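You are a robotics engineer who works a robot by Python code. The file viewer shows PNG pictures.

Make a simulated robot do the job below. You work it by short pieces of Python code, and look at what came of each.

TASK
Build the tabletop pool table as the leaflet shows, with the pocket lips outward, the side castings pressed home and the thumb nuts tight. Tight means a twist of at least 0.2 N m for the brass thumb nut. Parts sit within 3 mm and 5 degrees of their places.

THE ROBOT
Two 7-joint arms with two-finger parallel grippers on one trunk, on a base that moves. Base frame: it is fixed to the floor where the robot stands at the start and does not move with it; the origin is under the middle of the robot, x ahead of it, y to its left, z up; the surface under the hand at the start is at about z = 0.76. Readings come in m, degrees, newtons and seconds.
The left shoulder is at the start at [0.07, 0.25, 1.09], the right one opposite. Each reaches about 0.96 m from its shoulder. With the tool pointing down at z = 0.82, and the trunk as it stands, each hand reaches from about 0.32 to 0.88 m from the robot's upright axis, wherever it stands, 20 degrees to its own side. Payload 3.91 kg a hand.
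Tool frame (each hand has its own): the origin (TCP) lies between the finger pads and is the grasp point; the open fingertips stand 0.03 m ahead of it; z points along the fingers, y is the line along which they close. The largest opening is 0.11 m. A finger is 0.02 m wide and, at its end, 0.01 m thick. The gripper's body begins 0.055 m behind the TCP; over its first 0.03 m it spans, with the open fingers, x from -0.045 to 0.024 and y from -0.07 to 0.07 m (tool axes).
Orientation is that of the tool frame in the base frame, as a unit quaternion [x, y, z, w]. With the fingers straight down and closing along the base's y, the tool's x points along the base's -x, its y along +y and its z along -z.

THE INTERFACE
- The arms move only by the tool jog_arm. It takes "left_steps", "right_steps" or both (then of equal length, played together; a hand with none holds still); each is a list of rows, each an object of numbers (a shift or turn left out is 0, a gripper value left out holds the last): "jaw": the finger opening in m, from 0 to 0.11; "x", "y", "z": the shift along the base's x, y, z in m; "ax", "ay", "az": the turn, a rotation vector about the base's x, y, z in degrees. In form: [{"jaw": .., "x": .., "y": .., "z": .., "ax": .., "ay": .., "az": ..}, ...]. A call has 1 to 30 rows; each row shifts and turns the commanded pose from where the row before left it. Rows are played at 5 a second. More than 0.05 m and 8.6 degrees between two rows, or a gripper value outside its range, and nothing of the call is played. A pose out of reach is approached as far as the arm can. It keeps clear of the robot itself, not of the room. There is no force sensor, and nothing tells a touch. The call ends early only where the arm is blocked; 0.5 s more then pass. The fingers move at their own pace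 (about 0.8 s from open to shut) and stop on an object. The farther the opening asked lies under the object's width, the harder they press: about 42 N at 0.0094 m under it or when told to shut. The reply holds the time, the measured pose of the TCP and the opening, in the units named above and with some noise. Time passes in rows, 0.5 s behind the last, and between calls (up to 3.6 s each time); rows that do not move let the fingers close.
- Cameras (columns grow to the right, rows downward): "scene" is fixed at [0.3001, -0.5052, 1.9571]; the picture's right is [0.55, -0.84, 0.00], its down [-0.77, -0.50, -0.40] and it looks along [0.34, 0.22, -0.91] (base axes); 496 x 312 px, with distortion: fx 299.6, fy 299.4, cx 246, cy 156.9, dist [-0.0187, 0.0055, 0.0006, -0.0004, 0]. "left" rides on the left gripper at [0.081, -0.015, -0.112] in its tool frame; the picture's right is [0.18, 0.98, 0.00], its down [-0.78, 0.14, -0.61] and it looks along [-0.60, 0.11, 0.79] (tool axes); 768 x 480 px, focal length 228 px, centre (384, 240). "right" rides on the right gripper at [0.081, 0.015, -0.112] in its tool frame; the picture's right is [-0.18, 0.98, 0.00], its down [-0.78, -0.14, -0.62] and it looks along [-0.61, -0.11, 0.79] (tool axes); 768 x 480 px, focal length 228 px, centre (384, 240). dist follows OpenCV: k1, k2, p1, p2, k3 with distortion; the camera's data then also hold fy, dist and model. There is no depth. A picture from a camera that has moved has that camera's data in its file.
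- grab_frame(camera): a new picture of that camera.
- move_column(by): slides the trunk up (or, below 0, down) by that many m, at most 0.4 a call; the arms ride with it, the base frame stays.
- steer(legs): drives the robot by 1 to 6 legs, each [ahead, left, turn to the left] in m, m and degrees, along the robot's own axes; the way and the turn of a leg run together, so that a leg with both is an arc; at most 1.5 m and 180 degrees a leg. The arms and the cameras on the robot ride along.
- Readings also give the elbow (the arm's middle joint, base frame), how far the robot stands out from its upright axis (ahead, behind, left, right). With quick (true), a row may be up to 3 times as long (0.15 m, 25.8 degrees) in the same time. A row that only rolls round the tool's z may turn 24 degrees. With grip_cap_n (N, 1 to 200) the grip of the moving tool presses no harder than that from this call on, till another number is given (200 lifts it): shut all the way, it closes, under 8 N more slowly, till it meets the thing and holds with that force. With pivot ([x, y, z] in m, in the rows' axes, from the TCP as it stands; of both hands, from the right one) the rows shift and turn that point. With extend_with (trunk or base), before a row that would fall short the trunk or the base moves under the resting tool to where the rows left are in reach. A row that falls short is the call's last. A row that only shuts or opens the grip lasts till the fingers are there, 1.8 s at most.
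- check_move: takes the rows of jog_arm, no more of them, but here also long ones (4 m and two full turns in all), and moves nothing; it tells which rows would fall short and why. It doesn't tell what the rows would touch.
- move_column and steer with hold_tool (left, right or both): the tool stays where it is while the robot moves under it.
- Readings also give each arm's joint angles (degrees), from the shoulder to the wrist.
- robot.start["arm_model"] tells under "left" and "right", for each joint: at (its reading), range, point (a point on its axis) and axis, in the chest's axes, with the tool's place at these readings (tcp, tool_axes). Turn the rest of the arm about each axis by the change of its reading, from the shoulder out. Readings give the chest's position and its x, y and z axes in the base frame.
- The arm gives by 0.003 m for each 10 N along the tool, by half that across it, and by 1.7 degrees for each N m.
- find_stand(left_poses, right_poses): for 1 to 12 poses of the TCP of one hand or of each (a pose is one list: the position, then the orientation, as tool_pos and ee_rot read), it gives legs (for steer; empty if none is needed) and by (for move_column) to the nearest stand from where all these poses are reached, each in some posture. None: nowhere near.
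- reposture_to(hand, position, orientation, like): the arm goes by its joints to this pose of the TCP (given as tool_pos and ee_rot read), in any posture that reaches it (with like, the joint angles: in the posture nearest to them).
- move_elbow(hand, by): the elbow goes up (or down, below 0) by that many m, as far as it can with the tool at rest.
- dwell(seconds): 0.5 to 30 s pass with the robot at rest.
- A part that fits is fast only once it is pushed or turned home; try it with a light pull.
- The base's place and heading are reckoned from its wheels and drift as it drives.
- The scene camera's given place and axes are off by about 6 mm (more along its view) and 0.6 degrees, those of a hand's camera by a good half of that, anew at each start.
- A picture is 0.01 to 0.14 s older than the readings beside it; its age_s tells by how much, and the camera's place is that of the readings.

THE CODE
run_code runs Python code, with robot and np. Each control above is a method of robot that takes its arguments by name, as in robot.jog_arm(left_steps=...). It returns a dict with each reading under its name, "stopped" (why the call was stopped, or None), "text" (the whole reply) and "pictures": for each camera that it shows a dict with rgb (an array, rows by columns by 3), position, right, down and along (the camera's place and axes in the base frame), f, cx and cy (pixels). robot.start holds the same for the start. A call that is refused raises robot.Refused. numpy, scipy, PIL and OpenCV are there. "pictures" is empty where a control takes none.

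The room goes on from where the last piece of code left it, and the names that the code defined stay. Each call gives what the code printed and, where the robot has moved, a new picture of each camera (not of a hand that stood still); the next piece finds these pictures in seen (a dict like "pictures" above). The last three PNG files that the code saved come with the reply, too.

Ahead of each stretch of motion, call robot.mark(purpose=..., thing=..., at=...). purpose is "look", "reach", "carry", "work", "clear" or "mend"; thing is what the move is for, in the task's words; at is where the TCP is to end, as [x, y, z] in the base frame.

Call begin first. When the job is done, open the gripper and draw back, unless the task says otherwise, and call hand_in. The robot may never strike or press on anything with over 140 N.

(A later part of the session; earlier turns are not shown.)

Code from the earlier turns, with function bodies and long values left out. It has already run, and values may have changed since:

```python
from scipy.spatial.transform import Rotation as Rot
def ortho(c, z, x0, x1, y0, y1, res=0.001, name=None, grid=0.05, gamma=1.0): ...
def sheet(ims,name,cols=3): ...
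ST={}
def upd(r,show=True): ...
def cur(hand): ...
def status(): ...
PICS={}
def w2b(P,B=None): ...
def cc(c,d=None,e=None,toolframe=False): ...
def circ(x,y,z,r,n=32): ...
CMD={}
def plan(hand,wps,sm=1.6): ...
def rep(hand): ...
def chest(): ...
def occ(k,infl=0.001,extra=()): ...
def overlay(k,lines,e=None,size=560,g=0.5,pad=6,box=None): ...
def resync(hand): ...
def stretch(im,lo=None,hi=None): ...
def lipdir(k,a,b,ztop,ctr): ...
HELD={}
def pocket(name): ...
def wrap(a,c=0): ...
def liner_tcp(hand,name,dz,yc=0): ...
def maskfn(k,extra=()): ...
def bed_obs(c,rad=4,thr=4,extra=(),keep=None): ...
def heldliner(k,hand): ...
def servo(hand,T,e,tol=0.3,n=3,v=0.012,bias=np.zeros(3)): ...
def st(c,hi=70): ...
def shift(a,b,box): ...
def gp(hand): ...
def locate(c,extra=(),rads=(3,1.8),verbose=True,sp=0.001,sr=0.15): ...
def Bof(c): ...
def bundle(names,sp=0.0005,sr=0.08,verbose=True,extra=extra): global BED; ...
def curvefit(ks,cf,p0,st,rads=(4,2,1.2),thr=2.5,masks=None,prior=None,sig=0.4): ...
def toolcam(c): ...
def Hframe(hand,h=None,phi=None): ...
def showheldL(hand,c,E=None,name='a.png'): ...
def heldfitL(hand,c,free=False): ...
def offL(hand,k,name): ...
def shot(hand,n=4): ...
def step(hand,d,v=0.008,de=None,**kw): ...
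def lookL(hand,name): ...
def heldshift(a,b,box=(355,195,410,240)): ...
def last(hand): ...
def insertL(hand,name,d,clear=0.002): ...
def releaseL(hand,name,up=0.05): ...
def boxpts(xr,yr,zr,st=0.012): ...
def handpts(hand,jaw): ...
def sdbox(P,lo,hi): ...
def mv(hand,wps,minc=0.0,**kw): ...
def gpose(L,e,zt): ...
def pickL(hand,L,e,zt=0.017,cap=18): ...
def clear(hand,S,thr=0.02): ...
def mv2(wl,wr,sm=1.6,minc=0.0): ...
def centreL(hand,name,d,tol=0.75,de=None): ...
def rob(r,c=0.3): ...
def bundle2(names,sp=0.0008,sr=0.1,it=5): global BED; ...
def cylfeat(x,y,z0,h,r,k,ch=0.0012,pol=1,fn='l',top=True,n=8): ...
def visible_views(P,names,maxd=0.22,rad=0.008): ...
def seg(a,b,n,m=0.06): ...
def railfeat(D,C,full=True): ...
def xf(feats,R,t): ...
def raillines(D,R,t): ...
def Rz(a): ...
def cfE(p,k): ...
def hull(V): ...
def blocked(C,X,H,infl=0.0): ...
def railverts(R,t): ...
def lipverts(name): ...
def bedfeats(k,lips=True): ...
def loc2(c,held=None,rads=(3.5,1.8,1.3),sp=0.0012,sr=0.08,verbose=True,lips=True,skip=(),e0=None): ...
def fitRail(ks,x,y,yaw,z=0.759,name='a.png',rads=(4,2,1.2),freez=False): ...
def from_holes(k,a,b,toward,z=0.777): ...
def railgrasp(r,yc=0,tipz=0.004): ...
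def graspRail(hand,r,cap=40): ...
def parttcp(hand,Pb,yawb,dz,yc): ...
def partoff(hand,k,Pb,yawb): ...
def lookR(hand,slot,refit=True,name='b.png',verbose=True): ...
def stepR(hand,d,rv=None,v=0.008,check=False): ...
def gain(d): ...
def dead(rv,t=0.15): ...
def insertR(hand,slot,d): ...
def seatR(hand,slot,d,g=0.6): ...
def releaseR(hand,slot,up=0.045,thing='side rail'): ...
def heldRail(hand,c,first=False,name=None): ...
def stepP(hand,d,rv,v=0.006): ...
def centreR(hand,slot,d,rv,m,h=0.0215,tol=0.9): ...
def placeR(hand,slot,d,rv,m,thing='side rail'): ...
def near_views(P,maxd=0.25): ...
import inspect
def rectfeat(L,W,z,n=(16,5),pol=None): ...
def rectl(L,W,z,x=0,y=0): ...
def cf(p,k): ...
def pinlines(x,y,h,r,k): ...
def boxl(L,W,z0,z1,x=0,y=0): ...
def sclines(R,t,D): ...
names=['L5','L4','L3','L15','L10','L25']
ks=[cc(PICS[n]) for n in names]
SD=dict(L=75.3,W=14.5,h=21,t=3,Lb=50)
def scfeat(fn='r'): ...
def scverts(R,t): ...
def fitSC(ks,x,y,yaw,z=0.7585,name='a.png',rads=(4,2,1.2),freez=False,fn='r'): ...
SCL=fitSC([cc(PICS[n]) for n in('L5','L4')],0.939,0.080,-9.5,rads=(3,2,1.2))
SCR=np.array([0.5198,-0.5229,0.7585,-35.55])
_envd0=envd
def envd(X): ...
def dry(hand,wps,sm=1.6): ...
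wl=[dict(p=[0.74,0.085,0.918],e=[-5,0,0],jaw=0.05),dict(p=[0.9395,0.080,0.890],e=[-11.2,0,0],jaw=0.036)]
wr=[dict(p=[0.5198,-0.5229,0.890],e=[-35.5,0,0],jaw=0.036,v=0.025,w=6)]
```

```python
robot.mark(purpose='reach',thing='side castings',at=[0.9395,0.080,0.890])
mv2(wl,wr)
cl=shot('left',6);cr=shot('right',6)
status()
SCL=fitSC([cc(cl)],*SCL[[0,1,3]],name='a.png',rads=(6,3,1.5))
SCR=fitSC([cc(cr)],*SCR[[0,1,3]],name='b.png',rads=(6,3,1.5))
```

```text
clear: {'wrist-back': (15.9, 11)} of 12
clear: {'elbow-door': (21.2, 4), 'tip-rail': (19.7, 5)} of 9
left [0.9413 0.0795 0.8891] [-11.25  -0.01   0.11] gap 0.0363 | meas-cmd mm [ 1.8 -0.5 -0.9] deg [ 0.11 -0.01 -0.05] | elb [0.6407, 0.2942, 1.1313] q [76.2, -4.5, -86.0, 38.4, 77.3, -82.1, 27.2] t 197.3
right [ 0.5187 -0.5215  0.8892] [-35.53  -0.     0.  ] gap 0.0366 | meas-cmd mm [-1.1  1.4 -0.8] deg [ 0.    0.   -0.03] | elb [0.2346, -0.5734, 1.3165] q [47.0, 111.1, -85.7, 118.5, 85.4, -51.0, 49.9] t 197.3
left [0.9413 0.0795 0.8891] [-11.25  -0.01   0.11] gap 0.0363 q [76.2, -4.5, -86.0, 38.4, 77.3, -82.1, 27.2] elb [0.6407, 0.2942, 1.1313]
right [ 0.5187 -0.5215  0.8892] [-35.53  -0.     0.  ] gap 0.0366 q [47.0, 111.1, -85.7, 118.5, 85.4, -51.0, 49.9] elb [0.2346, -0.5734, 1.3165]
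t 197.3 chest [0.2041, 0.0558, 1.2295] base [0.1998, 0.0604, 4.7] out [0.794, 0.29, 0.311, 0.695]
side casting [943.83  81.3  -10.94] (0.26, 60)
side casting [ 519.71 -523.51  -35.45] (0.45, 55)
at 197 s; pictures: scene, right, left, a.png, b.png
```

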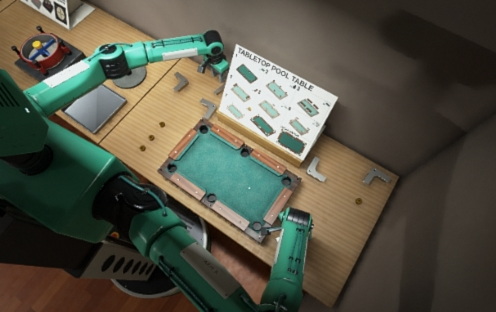

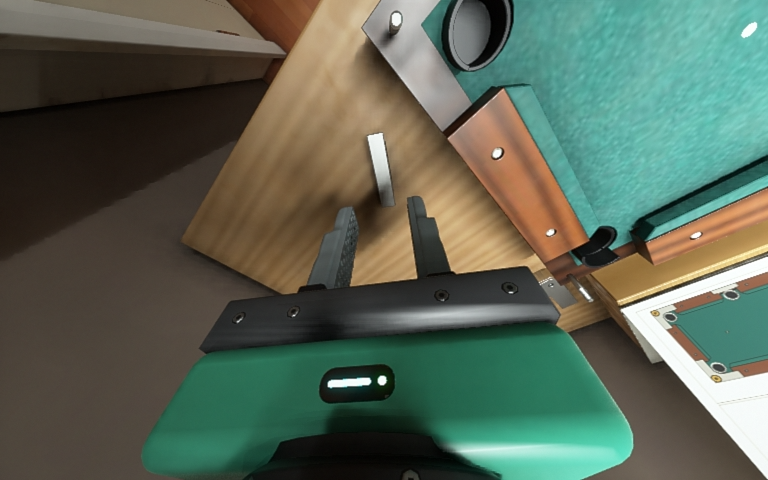

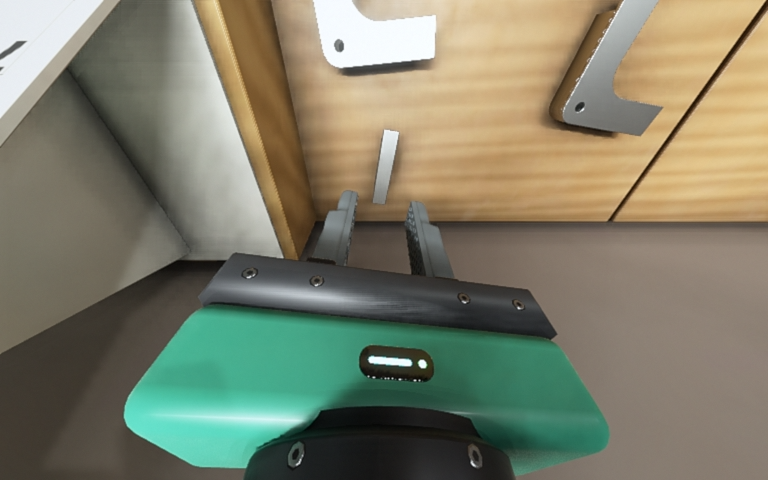

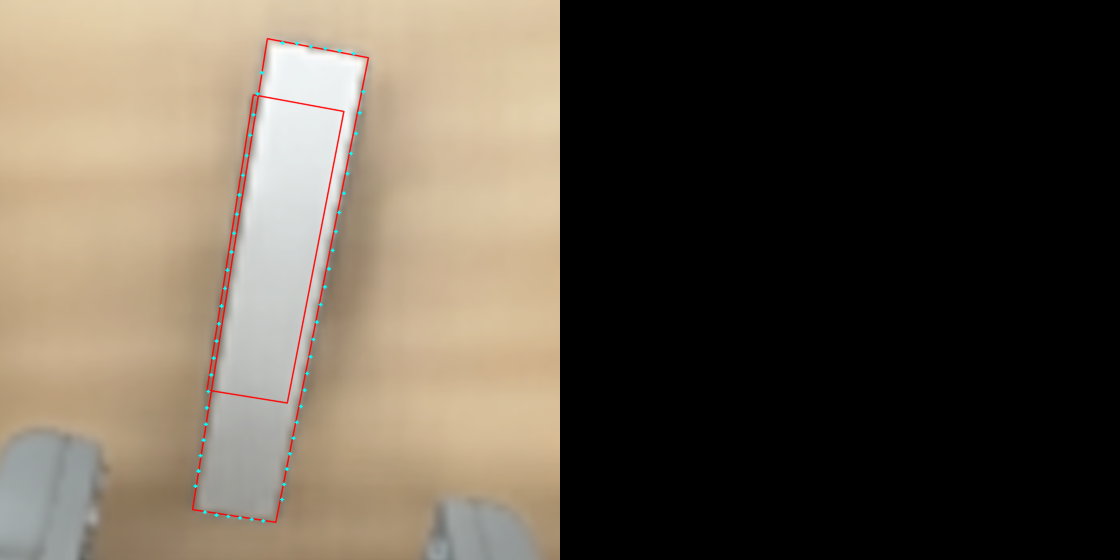

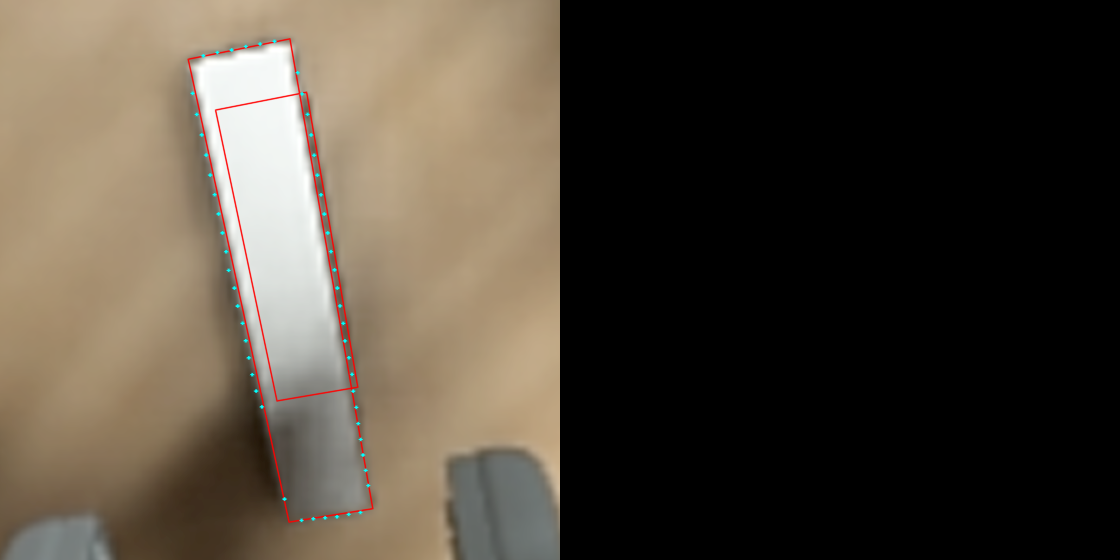

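```python
robot.mark(purpose='reach',thing='side castings',at=[0.9413,0.0795,0.829])
r=upd(robot.move_column(by=-0.06),False);print(r['stopped']);status()
cl2=shot('left',6);cr2=shot('right',6)
SCL=fitSC([cc(cl2)],*SCL[[0,1,3]],name='a.png',rads=(6,3,1.5))
SCR=fitSC([cc(cr2)],*SCR[[0,1,3]],name='b.png',rads=(6,3,1.5))
```

```text
None
left [0.9404 0.0798 0.829 ] [-11.25   0.1    0.13] gap 0.0363 q [76.3, -4.4, -86.2, 38.7, 77.5, -82.1, 27.5] elb [0.6408, 0.2957, 1.0743]
right [ 0.5175 -0.5222  0.8297] [-35.53  -0.     0.  ] gap 0.0366 q [47.4, 111.2, -85.9, 118.6, 85.4, -51.2, 49.8] elb [0.2282, -0.5737, 1.2541]
t 198.6 chest [0.2044, 0.0565, 1.1671] base [0.1998, 0.0604, 4.7] out [0.793, 0.29, 0.311, 0.695]
side casting [943.14  81.66 -11.16] (0.13, 60)
side casting [ 518.64 -523.89  -35.57] (0.26, 51)
at 199 s; pictures: scene, right, left, a.png, b.png
```

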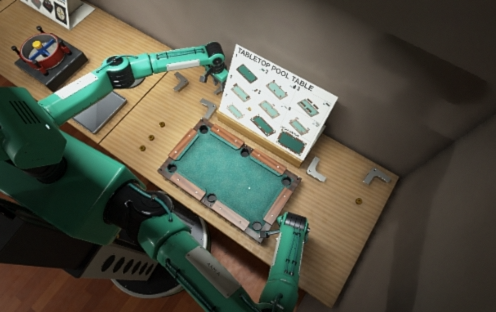

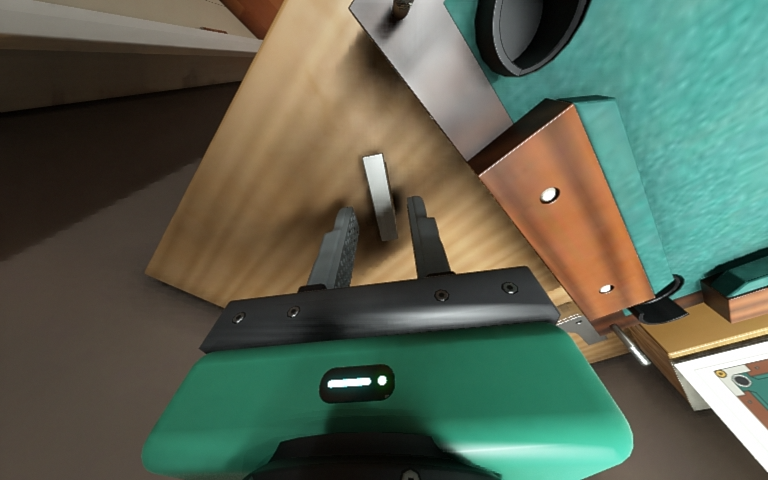

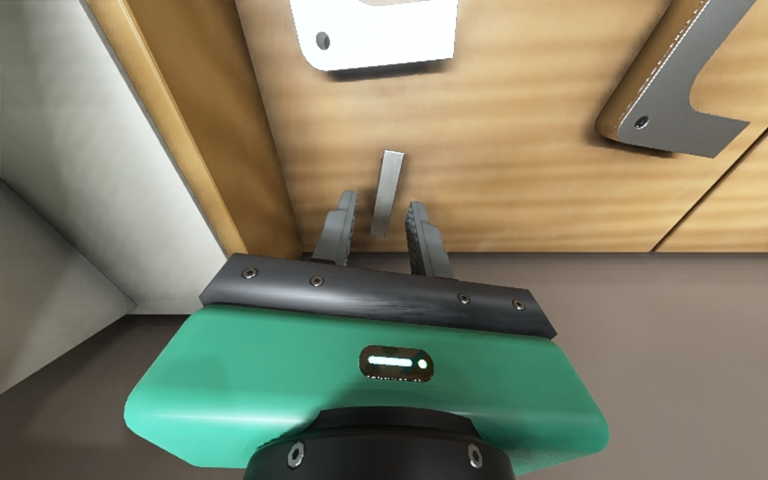

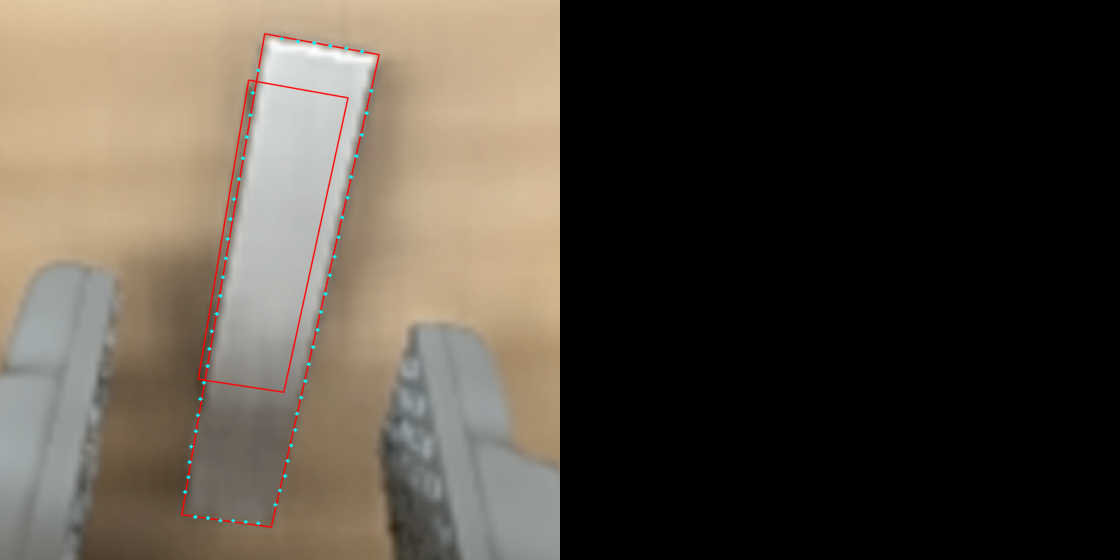

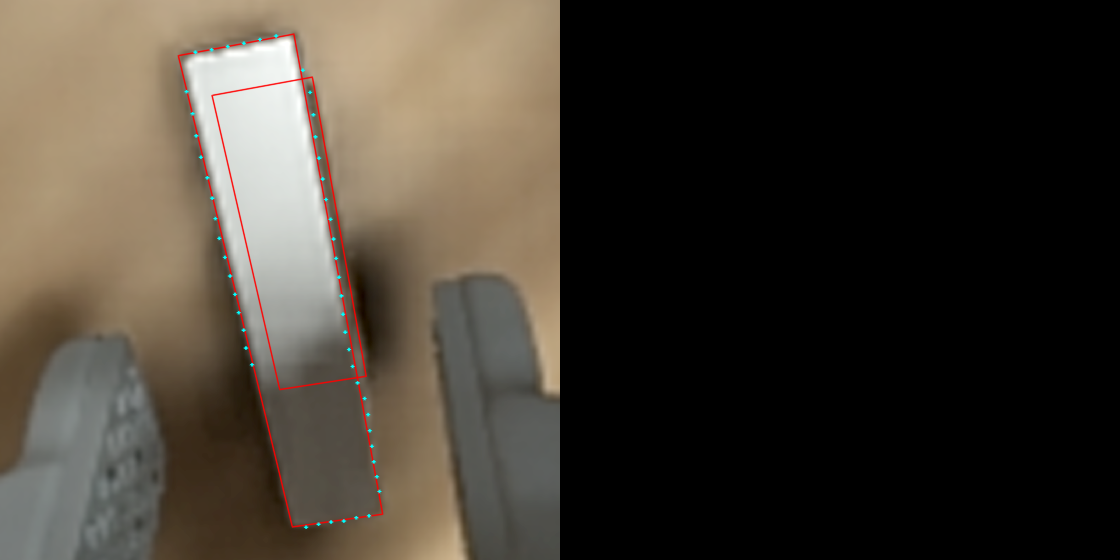

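```python
for c,S in((cl,SCL),(cl2,SCL),(cr,SCR),(cr2,SCR)):
    for fn in('r','l'):
        q=fitSC([cc(c)],*S[[0,1,3]],name=None,rads=(3,1.5),freez=True,fn=fn)
k=loc2(cr);k=loc2(cr2)
for c in(cr,cr2): q=fitSC([cc(c)],*SCR[[0,1,3]],name=None,rads=(3,1.5),freez=True);q=fitSC([cc(c)],*SCR[[0,1,3]],name=None,rads=(3,1.5))
```

```text
side casting [943.25  81.28 -10.95 760.28] (0.22, 60)
side casting [945.4   81.46 -10.99 753.59] (0.41, 60)
side casting [943.12  81.65 -11.16 758.55] (0.12, 60)
side casting [945.31  81.89 -10.83 753.04] (0.46, 55)
side casting [ 519.25 -522.99  -35.49  760.68] (0.38, 55)
side casting [ 520.39 -524.56  -36.03  756.3 ] (0.31, 60)
side casting [ 518.41 -523.6   -35.62  759.36] (0.22, 51)
side casting [ 519.25 -524.41  -35.79  757.48] (0.33, 55)
loc 152 [0.   0.06 0.01] [0.01 0.72 0.98] sd [0.15 0.08 0.32] mad 0.15 
loc 124 [0.   0.17 0.06] [0.88 1.2  0.96] sd [0.18 0.07 0.26] mad 0.32 
side casting [ 519.17 -522.27  -35.48  761.58] (0.38, 55)
side casting [ 519.8  -523.    -35.41] (0.48, 55)
side casting [ 519.2  -522.46  -35.54  760.14] (0.22, 51)
side casting [ 519.63 -523.    -35.45] (0.34, 51)
at 199 s; pictures: none, as the robot has not moved
```

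```python
print([(n,round(PICS[n]['e'][5]*1e3,1),round(float(np.hypot(*(PICS[n]['tool'][0][:2]-[0.245,0.315]))),2)) for n in PICS if n[0]=='L' and 'e' in PICS[n]])
for P in([0.835,0.06,0.78],[0.88,0.25,0.78],[0.83,-0.49,0.78],[0.95,-0.71,0.78]): print(near_views(P,0.36))
ks=[cc(PICS[n]) for n in('L48','L49','L4')]
sheet([ortho(k,0.7795,0.76,0.87,0.02,0.13,0.00022,grid=0.01,gamma=0.9) for k in ks]+[ortho(cc(PICS[n]),0.7795,0.81,0.92,0.22,0.33,0.00022,grid=0.01,gamma=0.8) for n in('L48','L49','L10')],'a.png',3)
```

```text
[('L0', np.float64(0.6), 0.46), ('L1', np.float64(-0.7), 0.46), ('L2', np.float64(-0.1), 0.46), ('L3', np.float64(-0.4), 0.46), ('L6', np.float64(0.5), 0.56), ('L7', np.float64(0.4), 0.56), ('L8', np.float64(-0.8), 0.56), ('L9', np.float64(0.1), 0.56), ('L12', np.float64(0.5), 0.4), ('L13', np.float64(0.7), 0.41), ('L14', np.float64(-0.0), 0.41), ('L15', np.float64(1.2), 0.41), ('L16', np.float64(0.4), 0.37), ('L19', np.float64(0.5), 0.48), ('L20', np.float64(0.1), 0.48), ('L21', np.float64(0.5), 0.48), ('L22', np.float64(1.0), 0.48), ('L23', np.float64(0.5), 0.48), ('L24', np.float64(-0.5), 0.48), ('L28', np.float64(0.6), 0.64), ('L29', np.float64(1.5), 0.64), ('L30', np.float64(0.9), 0.64), ('L31', np.float64(1.4), 0.64), ('L32', np.float64(1.3), 0.64), ('L33', np.float64(1.6), 0.64), ('L34', np.float64(0.8), 0.64), ('L35', np.float64(2.7), 0.64), ('L40', np.float64(1.0), 0.47), ('L41', np.float64(1.1), 0.47), ('L42', np.float64(0.9), 0.47), ('L43', np.float64(1.0), 0.47), ('L44', np.float64(1.3), 0.47), ('L45', np.float64(1.7), 0.47), ('L46', np.float64(1.2), 0.47), ('L47', np.float64(1.7), 0.47)]
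[(0.168, 'L38', 195, 159), (0.168, 'L39', 195, 159), (0.186, 'L37', 223, 144), (0.205, 'L5', 121, 142), (0.211, 'L36', 240, 141), (0.224, 'L48', 350, 20), (0.239, 'L4', 175, 130)]
[(0.188, 'L38', 487, 258), (0.188, 'L39', 487, 258), (0.205, 'L37', 479, 237), (0.206, 'L11', 199, 210), (0.234, 'L10', 236, 189), (0.234, 'L49', 658, 101), (0.279, 'L48', 589, 90)]
[(0.167, 'R51', 609, 135), (0.167, 'R52', 609, 134), (0.202, 'R50', 541, 131), (0.208, 'R12', 510, 259), (0.24, 'R16', 188, 115), (0.251, 'R15', 201, 113), (0.254, 'R14', 200, 112), (0.26, 'R13', 214, 117), (0.267, 'R10', 480, 207), (0.268, 'R11', 476, 208), (0.275, 'R3', 631, 136), (0.28, 'R17', 227, 106), (0.312, 'R49', 480, 101)]
[(0.266, 'R19', 165, 257), (0.292, 'R18', 196, 226), (0.297, 'R33', 719, 266), (0.299, 'R34', 719, 268), (0.336, 'R32', 623, 211)]
at 199 s; pictures: a.png
```

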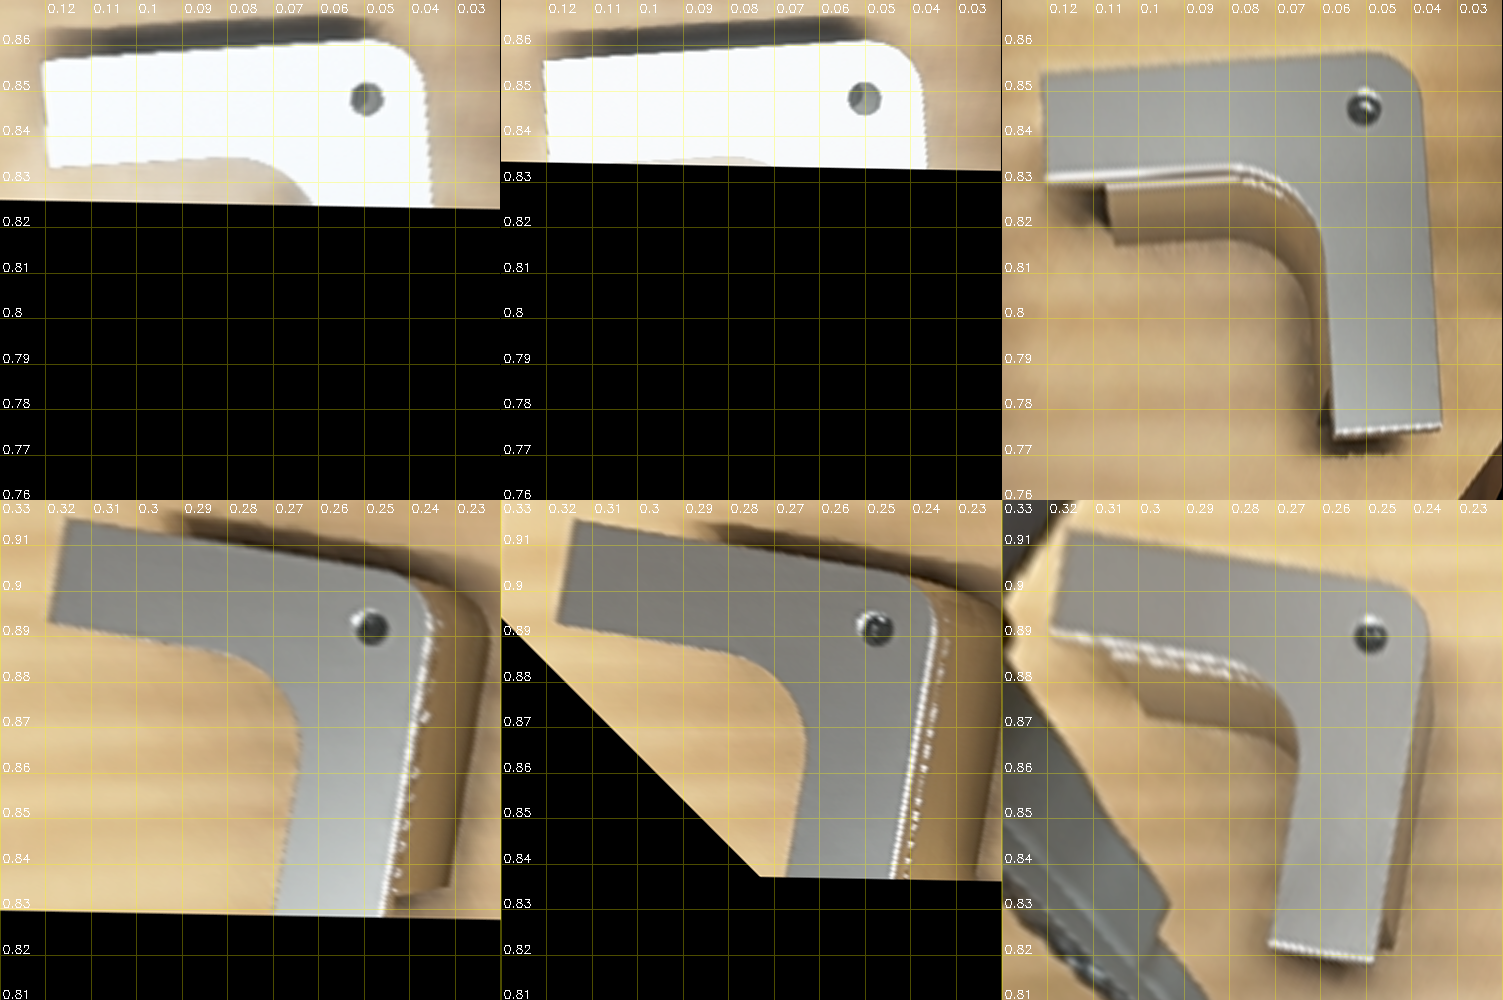

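```python
CD=dict(a=12.5,b=10.7,L=71.5,ro=12,ri=18,rh=3.6,h=21,Lb=59)
def arc(cx,cy,r,a0,a1,z,n=10):
    a=np.radians(np.linspace(a0,a1,n));return np.stack([cx+r*np.cos(a),cy+r*np.sin(a),np.full(n,z)],1)
def ccfeat(D,fn='r',hole='l'):
    a,b,L,ro,ri,rh,h=[D[k]/1e3 for k in('a','b','L','ro','ri','rh','h')];sw=lambda X:X[:,[1,0,2]]
    o=[seg([ro-a,-a,h],[L,-a,h],20,0.04),seg([b+ri,b,h],[L,b,h],12),seg([L,-a,h],[L,b,h],8,0.12)];o+=[sw(X) for X in o]
    o+=[arc(ro-a,ro-a,ro,190,260,h,8),arc(b+ri,b+ri,ri,188,262,h,10)]
    F=[(X,None,fn) for X in o]
    if hole: X=arc(0,0,rh,0,337.5,h,16);F.append((X,(X-[0,0,h])/rh,hole))
    return F
def ccout(D,z,L=None):
    a,b,L0,ro,ri=[D[k]/1e3 for k in('a','b','L','ro','ri')];L=L or L0
    return np.concatenate([arc(ro-a,ro-a,ro,180,270,z),[[L,-a,z],[L,b,z]],arc(b+ri,b+ri,ri,270,180,z),[[b,L,z],[-a,L,z]]])
def cclines(R,t,D=None):
    D=D or CD;return [R.apply(l)+t for l in(ccout(D,D['h']/1e3),circ(0,0,D['h']/1e3,D['rh']/1e3),ccout(D,0,D['Lb']/1e3))]
def fitCC(ks,x,y,yaw,z=0.7585,name='a.png',rads=(4,2,1.2),freez=False,fn='r',masks=None):
    def cf(p,k): return xf(ccfeat(CD,fn),Rz(p[2]),np.array([p[0],p[1],p[3] if freez else z*1e3])/1e3)
    p,e,E=curvefit(ks,cf,[x*1e3,y*1e3,yaw]+([z*1e3] if freez else []),0.1,rads=rads,thr=2.5,masks=masks);zz=p[3]/1e3 if freez else z
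    print('corner casting',p.round(2),e)
    if name: sheet([overlay(k,cclines(Rz(p[2]),np.array([p[0]/1e3,p[1]/1e3,zz])),ee,size=560,g=0.7) for k,ee in zip(ks,E)],name,2)
    return np.array([p[0]/1e3,p[1]/1e3,zz,p[2]])
A0=[0.847,0.050,93.5];B0=[0.891,0.249,80]
for n in('L4','L5','L36','L37','L38','L48','L49'): print(n,end=' ');fitCC([cc(PICS[n])],*A0,name=None,rads=(6,3,1.5))
for n in('L10','L11','L48','L49'): print(n,end=' ');fitCC([cc(PICS[n])],*B0,name=None,rads=(6,3,1.5))
q=fitCC([cc(PICS[n]) for n in('L36','L37','L38','L5')],*A0,rads=(6,3,1.5))
```

```text
L4 corner casting [846.05  50.18  93.59] (0.21, 102)
L5 corner casting [845.44  49.68  93.52] (0.2, 91)
L36 corner casting [847.64  48.69  93.78] (0.31, 104)
L37 corner casting [846.96  50.08  93.61] (0.24, 95)
L38 corner casting [847.01  48.75  93.61] (0.32, 93)
L48 corner casting [848.48  48.98  93.88] (0.27, 53)
L49 corner casting [848.46  49.68  93.35] (0.58, 44)
L10 corner casting [889.85 248.93  80.38] (0.18, 90)
L11 corner casting [889.4  249.1   80.29] (0.19, 75)
L48 corner casting [891.4  247.5   80.03] (0.33, 80)
L49 corner casting [891.29 246.82  80.05] (0.27, 82)
corner casting [846.77  49.67  93.45] (0.56, 304)
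at 199 s; pictures: a.png
```

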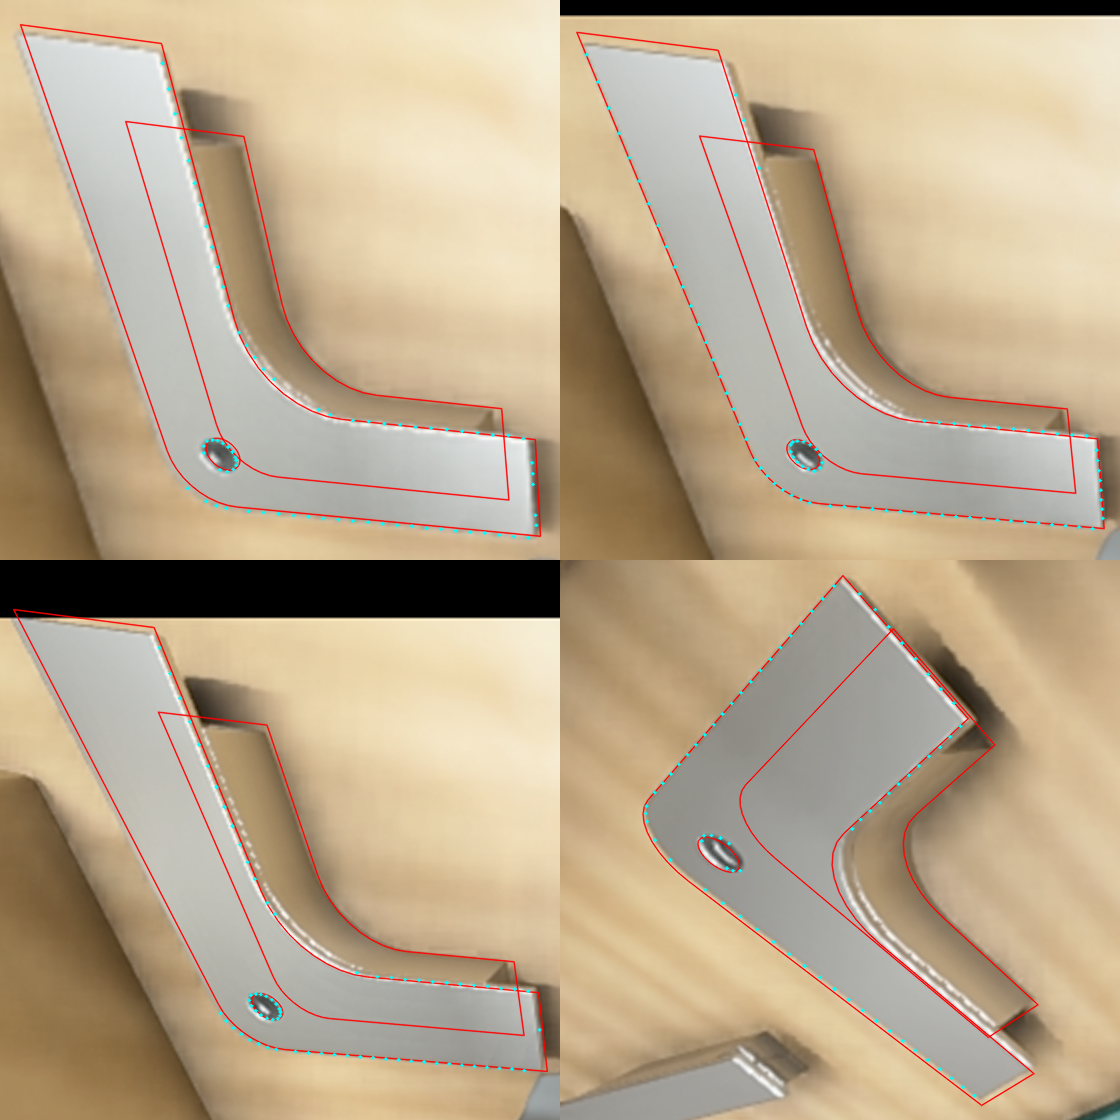

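```python
names=['L4','L5','L36','L37','L38','L10','L11','L48','L49']
ks=[dict(cc(PICS[n]),i=i,n=n) for i,n in enumerate(names)]
vis={'A':['L4','L5','L36','L37','L38','L48','L49'],'B':['L10','L11','L48','L49'],'S':['L4','L5','L48','L49']}
keys=['a','b','L','ro','ri','rh']
def cf(p,k):
    D=dict(CD,**dict(zip(keys,p[10:16])));o=p[18+3*k['i']:21+3*k['i']];F=[];z=p[9]-21
    if k['n'] in vis['A']: F+=xf(ccfeat(D),Rz(p[2]),(np.array([p[0],p[1],z])+o)/1e3)
    if k['n'] in vis['B']: F+=xf(ccfeat(D),Rz(p[5]),(np.array([p[3],p[4],z])+o)/1e3)
    if k['n'] in vis['S']: F+=xf(rectfeat(p[16]/1e3,p[17]/1e3,0.021,(20,6)),Rz(p[8]),(np.array([p[6],p[7],z])+o)/1e3)
    return F
off=[[-1,0.5,0],[-1.5,0,0],[0.6,-1,0],[0,0.4,0],[0,-1,0],[-0.5,1,0],[-0.8,1,0],[1.4,-0.6,0],[1.4,-0.5,0]]
p0=np.r_[847,49.7,93.6,890.2,248,80.2,942,81.5,-11.1,779.5,[CD[k] for k in keys],75.3,14.5,np.ravel(off)]
p,e,E=curvefit(ks,cf,p0,0.1,rads=(3.5,2.5,1.5),thr=2.5,prior=lambda p:p[18:]/0.35,sig=0.5)
print(p[:18].round(2),e);print(dict(zip(names,p[18:].reshape(-1,3).round(2).tolist())))
```

```text
[847.99  49.03  93.62 891.59 249.11  80.19 944.04  81.18 -11.15 777.45  13.03  11.02  71.43  12.41  21.4    3.59  76.26  14.76] (0.14, 1250)
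{'L4': [-0.31, 0.98, -0.09], 'L5': [0.79, -0.08, -0.96], 'L36': [-0.27, -0.86, 0.81], 'L37': [-0.19, -0.2, -0.18], 'L38': [-0.41, -1.1, 0.71], 'L10': [-0.12, 0.24, -0.23], 'L11': [-0.15, 0.44, -0.06], 'L48': [0.34, 0.09, 0.43], 'L49': [0.33, 0.49, -0.42]}
at 199 s; pictures: none, as the robot has not moved
```

```python
P1=p.copy()
def ccbottom(D,C):
    a,b,ri,Lb,ro=[D[k]/1e3 for k in('a','b','ri','Lb','ro')];F=[];sw=lambda X:X[:,[1,0,2]]
    if C[1]>b+0.04: F.append((seg([b+ri,b,0],[Lb,b,0],12,0.1),np.array([0,1.,0]),'l'))
    if C[0]>b+0.04: F.append((sw(seg([b+ri,b,0],[Lb,b,0],12,0.1)),np.array([1.,0,0]),'l'))
    if C[1]<-a-0.04: F.append((seg([ro-a,-a,0],[Lb,-a,0],16,0.1),np.array([0,-1.,0]),'l'))
    if C[0]<-a-0.04: F.append((sw(seg([ro-a,-a,0],[Lb,-a,0],16,0.1)),np.array([-1.,0,0]),'l'))
    return F
CD.update(a=13,b=11,L=71.4,ro=12.4,ri=21.4,rh=3.6,Lb=57)
for n,q0 in[(n,[848,49,93.6]) for n in('L4','L5','L36','L37','L38')]+[(n,[891.6,249.1,80.2]) for n in('L10','L11','L48','L49')]:
    k=cc(PICS[n]);C=Rz(q0[2]).inv().apply(k['position']-[q0[0]/1e3,q0[1]/1e3,0.757])
    def cf(p,k):
        D=dict(CD,h=p[4]);return xf(ccfeat(D)+ccbottom(D,C),Rz(p[2]),np.array([p[0],p[1],p[3]-p[4]])/1e3)
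    q,e,E=curvefit([k],cf,q0+[777.5,20.5],0.1,rads=(3,2,1.3));print(n,q.round(2),e)
for n in('R41','R42','R40','R4','R3','R57'):
    k=cc(PICS[n]);C=Rz(-35.5).inv().apply(k['position']-SCR[:3]);s=np.sign(C[1])
    def cf(p,k): return xf(rectfeat(0.076,0.0148,p[4]/1e3,(20,6))+[(seg([-.023,s*.0075,0],[.023,s*.0075,0],16),np.array([0,s,0]),'l')],Rz(p[2]),np.array([p[0],p[1],p[3]-p[4]])/1e3)
    q,e,E=curvefit([k],cf,[519.8,-523,-35.5,779,20.5],0.1,rads=(3,2,1.3));print(n,q.round(2),e)
```

```text
L4 [847.48  50.02  93.62 777.58  20.9 ] (0.09, 122)
L5 [848.96  48.86  93.5  776.34  20.99] (0.1, 127)
L36 [847.65  48.42  93.72 778.6   20.88] (0.12, 138)
L37 [847.8   48.98  93.75 777.37  20.97] (0.11, 138)
L38 [847.52  47.98  93.59 778.25  21.06] (0.12, 130)
L10 [891.46 249.4   80.3  777.28  20.3 ] (0.09, 109)
L11 [891.24 249.54  80.2  777.57  20.92] (0.1, 94)
L48 [891.73 248.54  80.11 778.63  20.39] (0.19, 114)
L49 [891.94 249.99  80.13 776.64  20.88] (0.1, 108)
R41 [ 520.74 -522.59  -35.66  778.24   20.53] (0.07, 68)
R42 [ 520.81 -522.68  -35.65  778.27   20.53] (0.09, 68)
R40 [ 520.72 -522.55  -35.26  778.99   19.96] (0.08, 66)
R4 [ 518.28 -523.79  -35.65  776.86   20.63] (0.06, 67)
R3 [ 519.22 -523.21  -35.74  778.09   20.21] (0.08, 64)
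R57 [ 519.51 -523.4   -35.56  777.12   20.72] (0.09, 68)
at 199 s; pictures: none, as the robot has not moved
```

```python
SD=dict(L=76.1,W=14.8,h=21,t=3,Lb=50);CD['h']=21
SCL=fitSC([cc(cl2)],0.9444,0.0817,-11.15,z=0.756,name=None,rads=(2,1.5))
for c in(cr,cr2): fitSC([cc(c)],*SCR[[0,1,3]],name=None,rads=(3,1.5),freez=True)
SCR=fitSC([cc(cr2)],*SCR[[0,1,3]],z=0.7578,name=None,rads=(2,1.5))
def relto(c,S,depth=0.0042): 
    p,R=cc(c)['tp'];return np.array([S[0],S[1],S[2]+0.021+0.030-depth])-p
dl=relto(cl2,SCL);dr=relto(cr2,SCR);print(dl*1e3,dr*1e3)
robot.mark(purpose='reach',thing='side castings',at=list(cur('left')[0]+dl))
mv2([dict(d=[dl[0]*0.9,dl[1]*0.9,dl[2]+0.0005],e=[-11.15,0,0],v=0.009)],[dict(d=[dr[0]*0.9,dr[1]*0.9,dr[2]+0.0005],e=[-35.55,0,0],v=0.009)],sm=1.3)
cl3=shot('left',8);cr3=shot('right',8)
a=fitSC([cc(cl3)],*SCL[[0,1,3]],z=0.756,name='a.png',rads=(3,1.5),freez=True);print(relto(cl3,a)*1e3)
b=fitCC([cc(cl3)],0.8919,0.2499,80.13,z=0.756,name=None,freez=True)
a=fitSC([cc(cr3)],*SCR[[0,1,3]],z=0.7578,name='b.png',rads=(3,1.5),freez=True);print(relto(cr3,a)*1e3)
```

```text
side casting [944.36  81.67 -11.16] (0.11, 60)
side casting [ 519.8  -523.01  -35.52  759.15] (0.33, 55)
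side casting [ 519.85 -523.2   -35.62  758.33] (0.18, 51)
side casting [ 519.99 -523.38  -35.59] (0.2, 51)
[  3.96211837   1.86669222 -26.2       ] [  1.61140491  -2.37458507 -26.0585798 ]
clear: {'body-back': (15.7, 5), 'wrist-back': (11.5, 5), 'tip-bench': (15.3, 5)} of 6
clear: {'elbow-door': (23.1, 5), 'tip-bench': (16.1, 5), 'body-rail': (14.5, 5)} of 6
left [0.9438 0.0809 0.8043] [-11.25   0.1    0.13] gap 0.0363 | meas-cmd mm [-0.2 -0.6  1. ] deg [ 0.1  -0.13 -0.1 ] | elb [0.6337, 0.2793, 1.065] q [74.4, -6.4, -86.2, 33.8, 76.6, -80.0, 24.8] t 200.0
right [ 0.5198 -0.5249  0.8055] [-35.53   0.25  -0.04] gap 0.0366 | meas-cmd mm [ 0.8 -0.6  1.4] deg [-0.18 -0.18  0.02] | elb [0.2451, -0.5729, 1.243] q [46.1, 108.5, -87.8, 116.5, 83.0, -48.4, 51.3] t 200.0
side casting [943.91  81.59 -10.85 758.41] (0.15, 48)
[0.11480536 0.69388131 0.90543963]
corner casting [891.54 249.7   80.25 757.84] (0.16, 61)
side casting [ 519.26 -524.93  -35.84  758.31] (0.08, 37)
[-0.54211052 -0.03482679 -0.39262622]
at 200 s; pictures: scene, right, left, a.png, b.png
```

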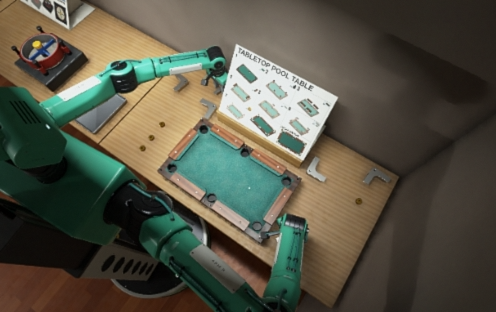

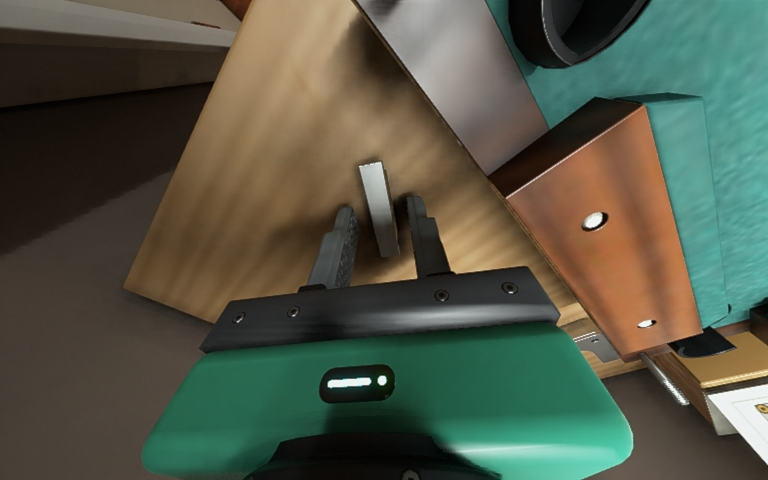

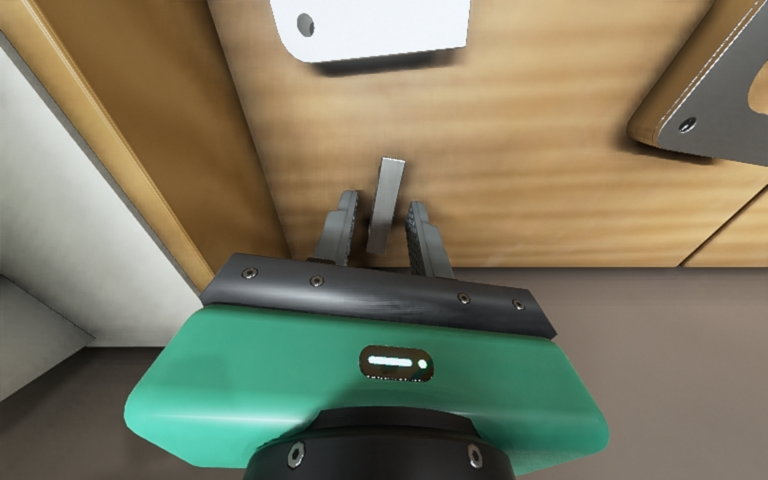

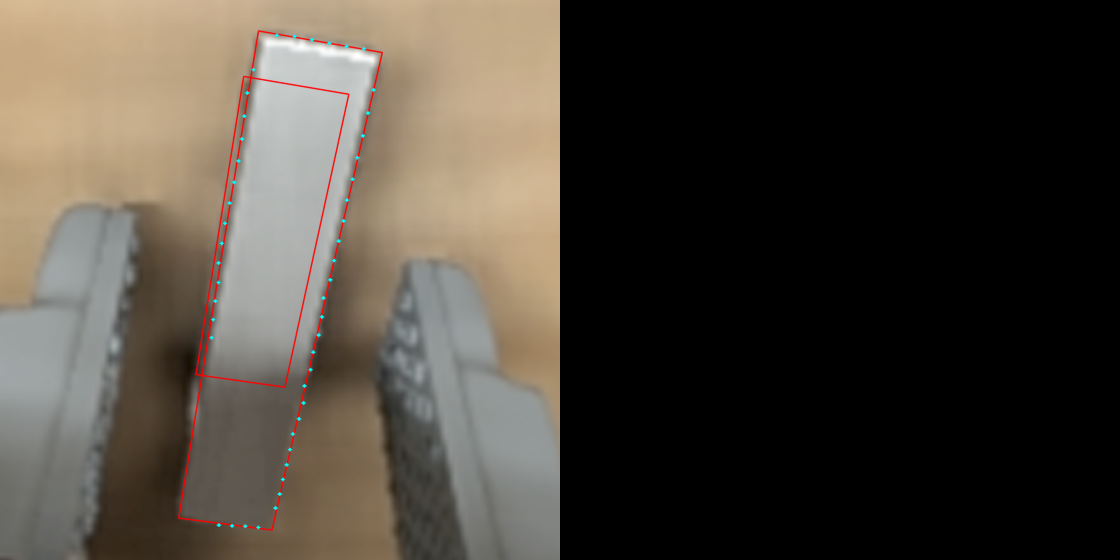

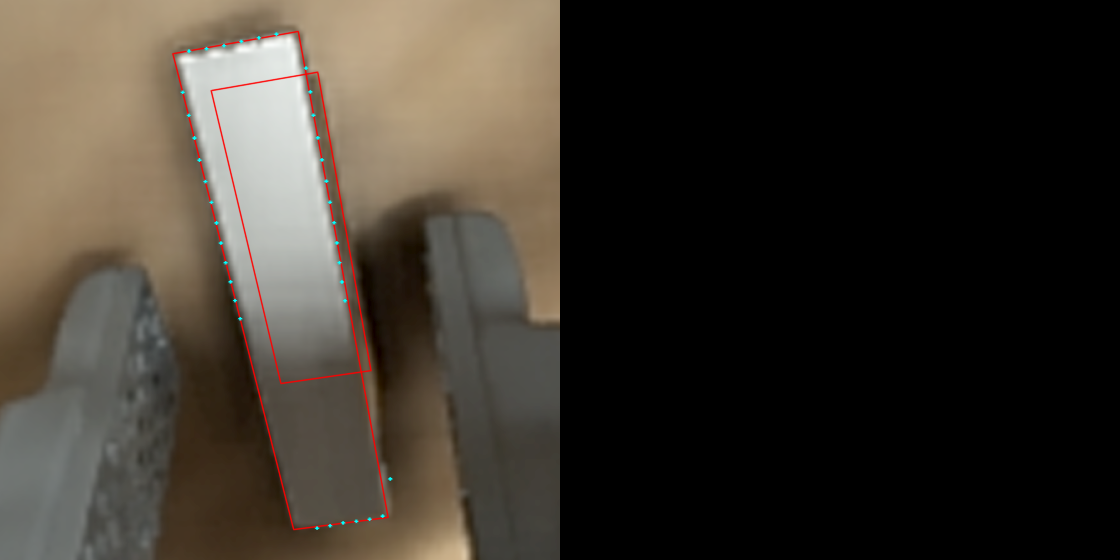

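```python
PRE={'left':(cl3,fitSC([cc(cl3)],*SCL[[0,1,3]],z=0.7579,name=None,rads=(2,1.5))),'right':(cr3,fitSC([cc(cr3)],*SCR[[0,1,3]],z=0.7583,name=None,rads=(2,1.5)))}
r=upd(robot.jog_arm(left_steps=[{'jaw':0.0}],right_steps=[{'jaw':0.0}],grip_cap_n=42),False)
for h in('left','right'): CMD[h][6]=0.0;rep(h)
def heldSC(hand,c,first=False,name=None,fn='r'):
    k=toolcam(c);H=HELD[hand];R0_,t0=(H['R'],H['t']) if first else H['anchor']
    def un(p): return Rot.from_rotvec(np.radians(p[3:6]))*R0_,t0+p[:3]/1e3
    def cf(p,k):
        R,t=un(p);return xf(scfeat(fn),R,t)
    p,e,E=curvefit([k],cf,np.zeros(6),[.1,.1,.1,.05,.05,.05],rads=(2.5,1.5,1.2),thr=2.5,prior=lambda p:[p[3]/0.1,p[4]/0.2,p[5]/0.3,p[2]/0.3,p[1]/0.5],masks=[occ(k,0.0003)])
    R,t=un(p);print('casting in hand',(t*1e3).round(2),'change',p.round(2),e)
    if first: H['R'],H['t']=R,t;H['anchor']=(R,t.copy())
    if name: sheet([overlay(k,sclines(R,t,SD)[1:2],E[0],size=640,g=0.7)],name,1)
    return R,t
G={}
for h,nm in(('left','a.png'),('right','b.png')):
    c=shot(h,8);G[h]=c;c0,S=PRE[h];p,R=cc(c0)['tp'];t=R.inv().apply(S[:3]-p);print(h,'before',(t*1e3).round(2))
    t[1]=-0.0005*(h=='right');HELD[h]=dict(R=Rot.from_matrix(np.diag([-1.,1,-1])),t=t);heldSC(h,c,True,nm)
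```

```text
side casting [944.12  81.63 -10.82] (0.16, 48)
side casting [ 520.45 -523.25  -36.51] (0.15, 24)
left [0.9437 0.0804 0.8041] [-10.67  -0.01   0.11] gap 0.0144 | meas-cmd mm [-0.3 -1.1  0.8] deg [ 0.11 -0.01  0.48] | elb [0.6345, 0.2777, 1.0622] q [74.4, -6.5, -86.2, 33.6, 76.5, -80.0, 25.2] t 200.5
right [ 0.5201 -0.5248  0.8053] [-35.53   0.25  -0.04] gap 0.014 | meas-cmd mm [ 1.1 -0.5  1.2] deg [-0.18 -0.18  0.02] | elb [0.2473, -0.5762, 1.24] q [46.1, 108.5, -87.8, 116.5, 83.1, -48.5, 51.2] t 200.5
left before [-0.09  0.67 46.4 ]
casting in hand [ 0.17  0.15 46.27] change [ 0.26  0.15 -0.14  0.   -0.11  0.3 ] (0.13, 33)
right before [ 0.64  1.75 47.2 ]
casting in hand [ 0.64 -0.52 47.08] change [-0.   -0.02 -0.12  0.   -0.05  0.06] (0.05, 25)
at 201 s; pictures: scene, right, left, a.png, b.png
```

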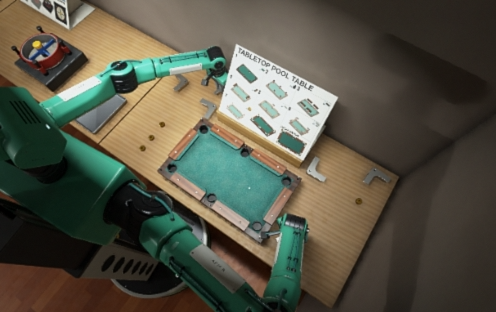

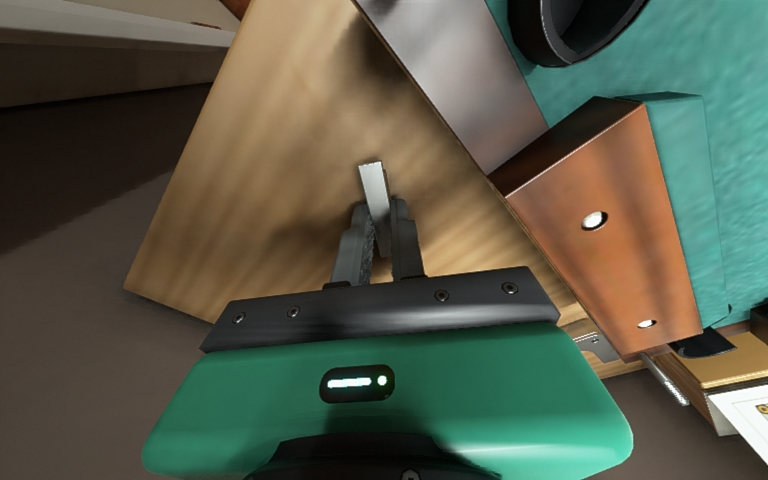

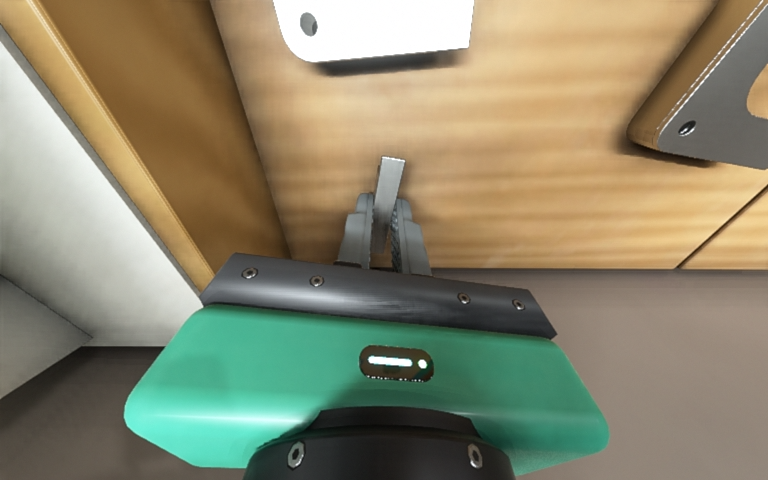

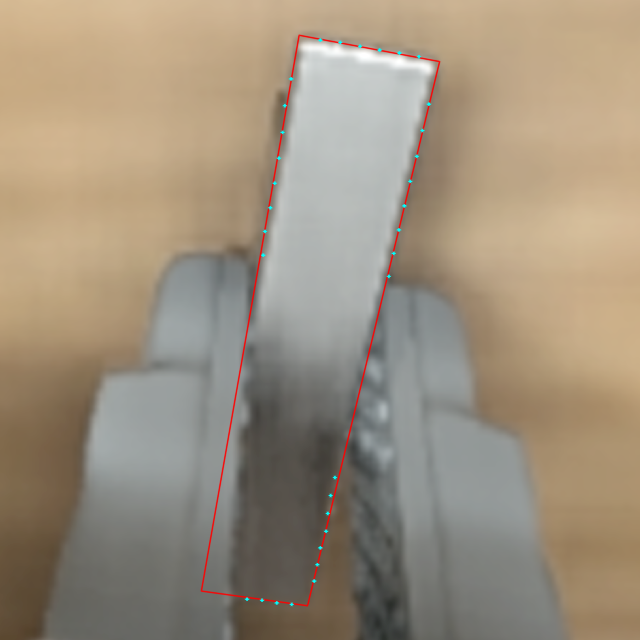

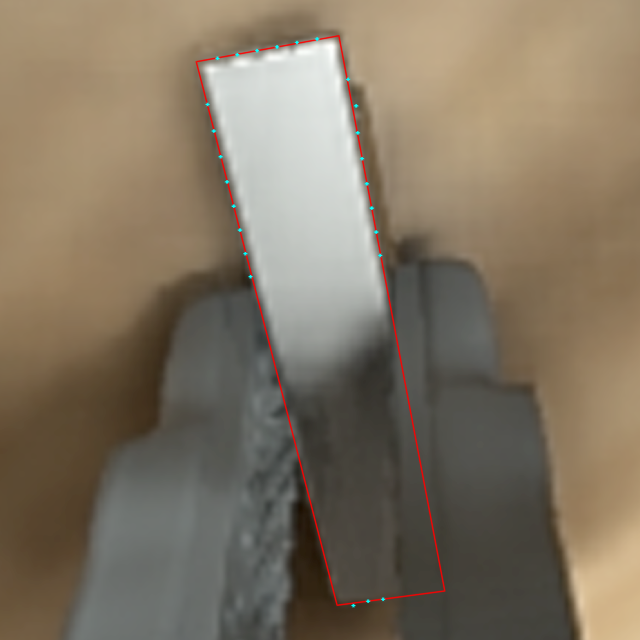

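```python
_hp0=handpts;PARTPTS={}
def handpts(hand,jaw):
    P=_hp0(hand,jaw)
    if PARTPTS.get(hand) is not None: H=HELD[hand];P['part']=H['R'].apply(PARTPTS[hand])+H['t']
    return P
scp=np.concatenate([boxpts((-.025,.025),(-.0075,.0075),(0,.018),.006),boxpts((-.038,.038),(-.0075,.0075),(.018,.021),.006)])
PARTPTS['left']=scp;PARTPTS['right']=scp
SSLOT={'f':(0.1425,0,-90),'n':(-0.1425,0,90)}
p,e=parttcp('left',SSLOT['f'][:2],-90,0.027,-91);print(p,e)
wl=[dict(d=[-0.004,0,0.035],v=0.018),dict(p=[0.80,0.075,0.93],e=[-35,0,0],v=0.035),dict(p=[0.73,-0.02,0.93],e=[-62,0,0],v=0.035),dict(p=p+[-0.002,0.03,0.014],e=e,v=0.035),dict(p=p,v=0.014)]
rows,S=dry('left',wl)
```

```text
[ 0.73834833 -0.21349286  0.90129433] [-90.94  -0.11   0.  ]
clear: {'tip-bench': (16.1, 0), 'body-back': (16.3, 0), 'part-bench': (-0.2, 0), 'wrist-back': (11.7, 0), 'body-leaflet': (14.6, 6), 'part-rail': (9.2, 19)} of 20
19 left hand would fall short: row 17, 18, 19 (row 17: joint 2 at its end (1 is at the shoulder); short by 0.011 m and 1.0 degrees; no clear posture reaches the last pose from here; it does with the base -0.071 m ahead and -0.071 to the left; it does with the tool turned by [-11.0, -10.0, 0.0] degrees about the base axes; with extend_with the robot looks for a place from which the rows are in reach)
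at 201 s; pictures: scene
```

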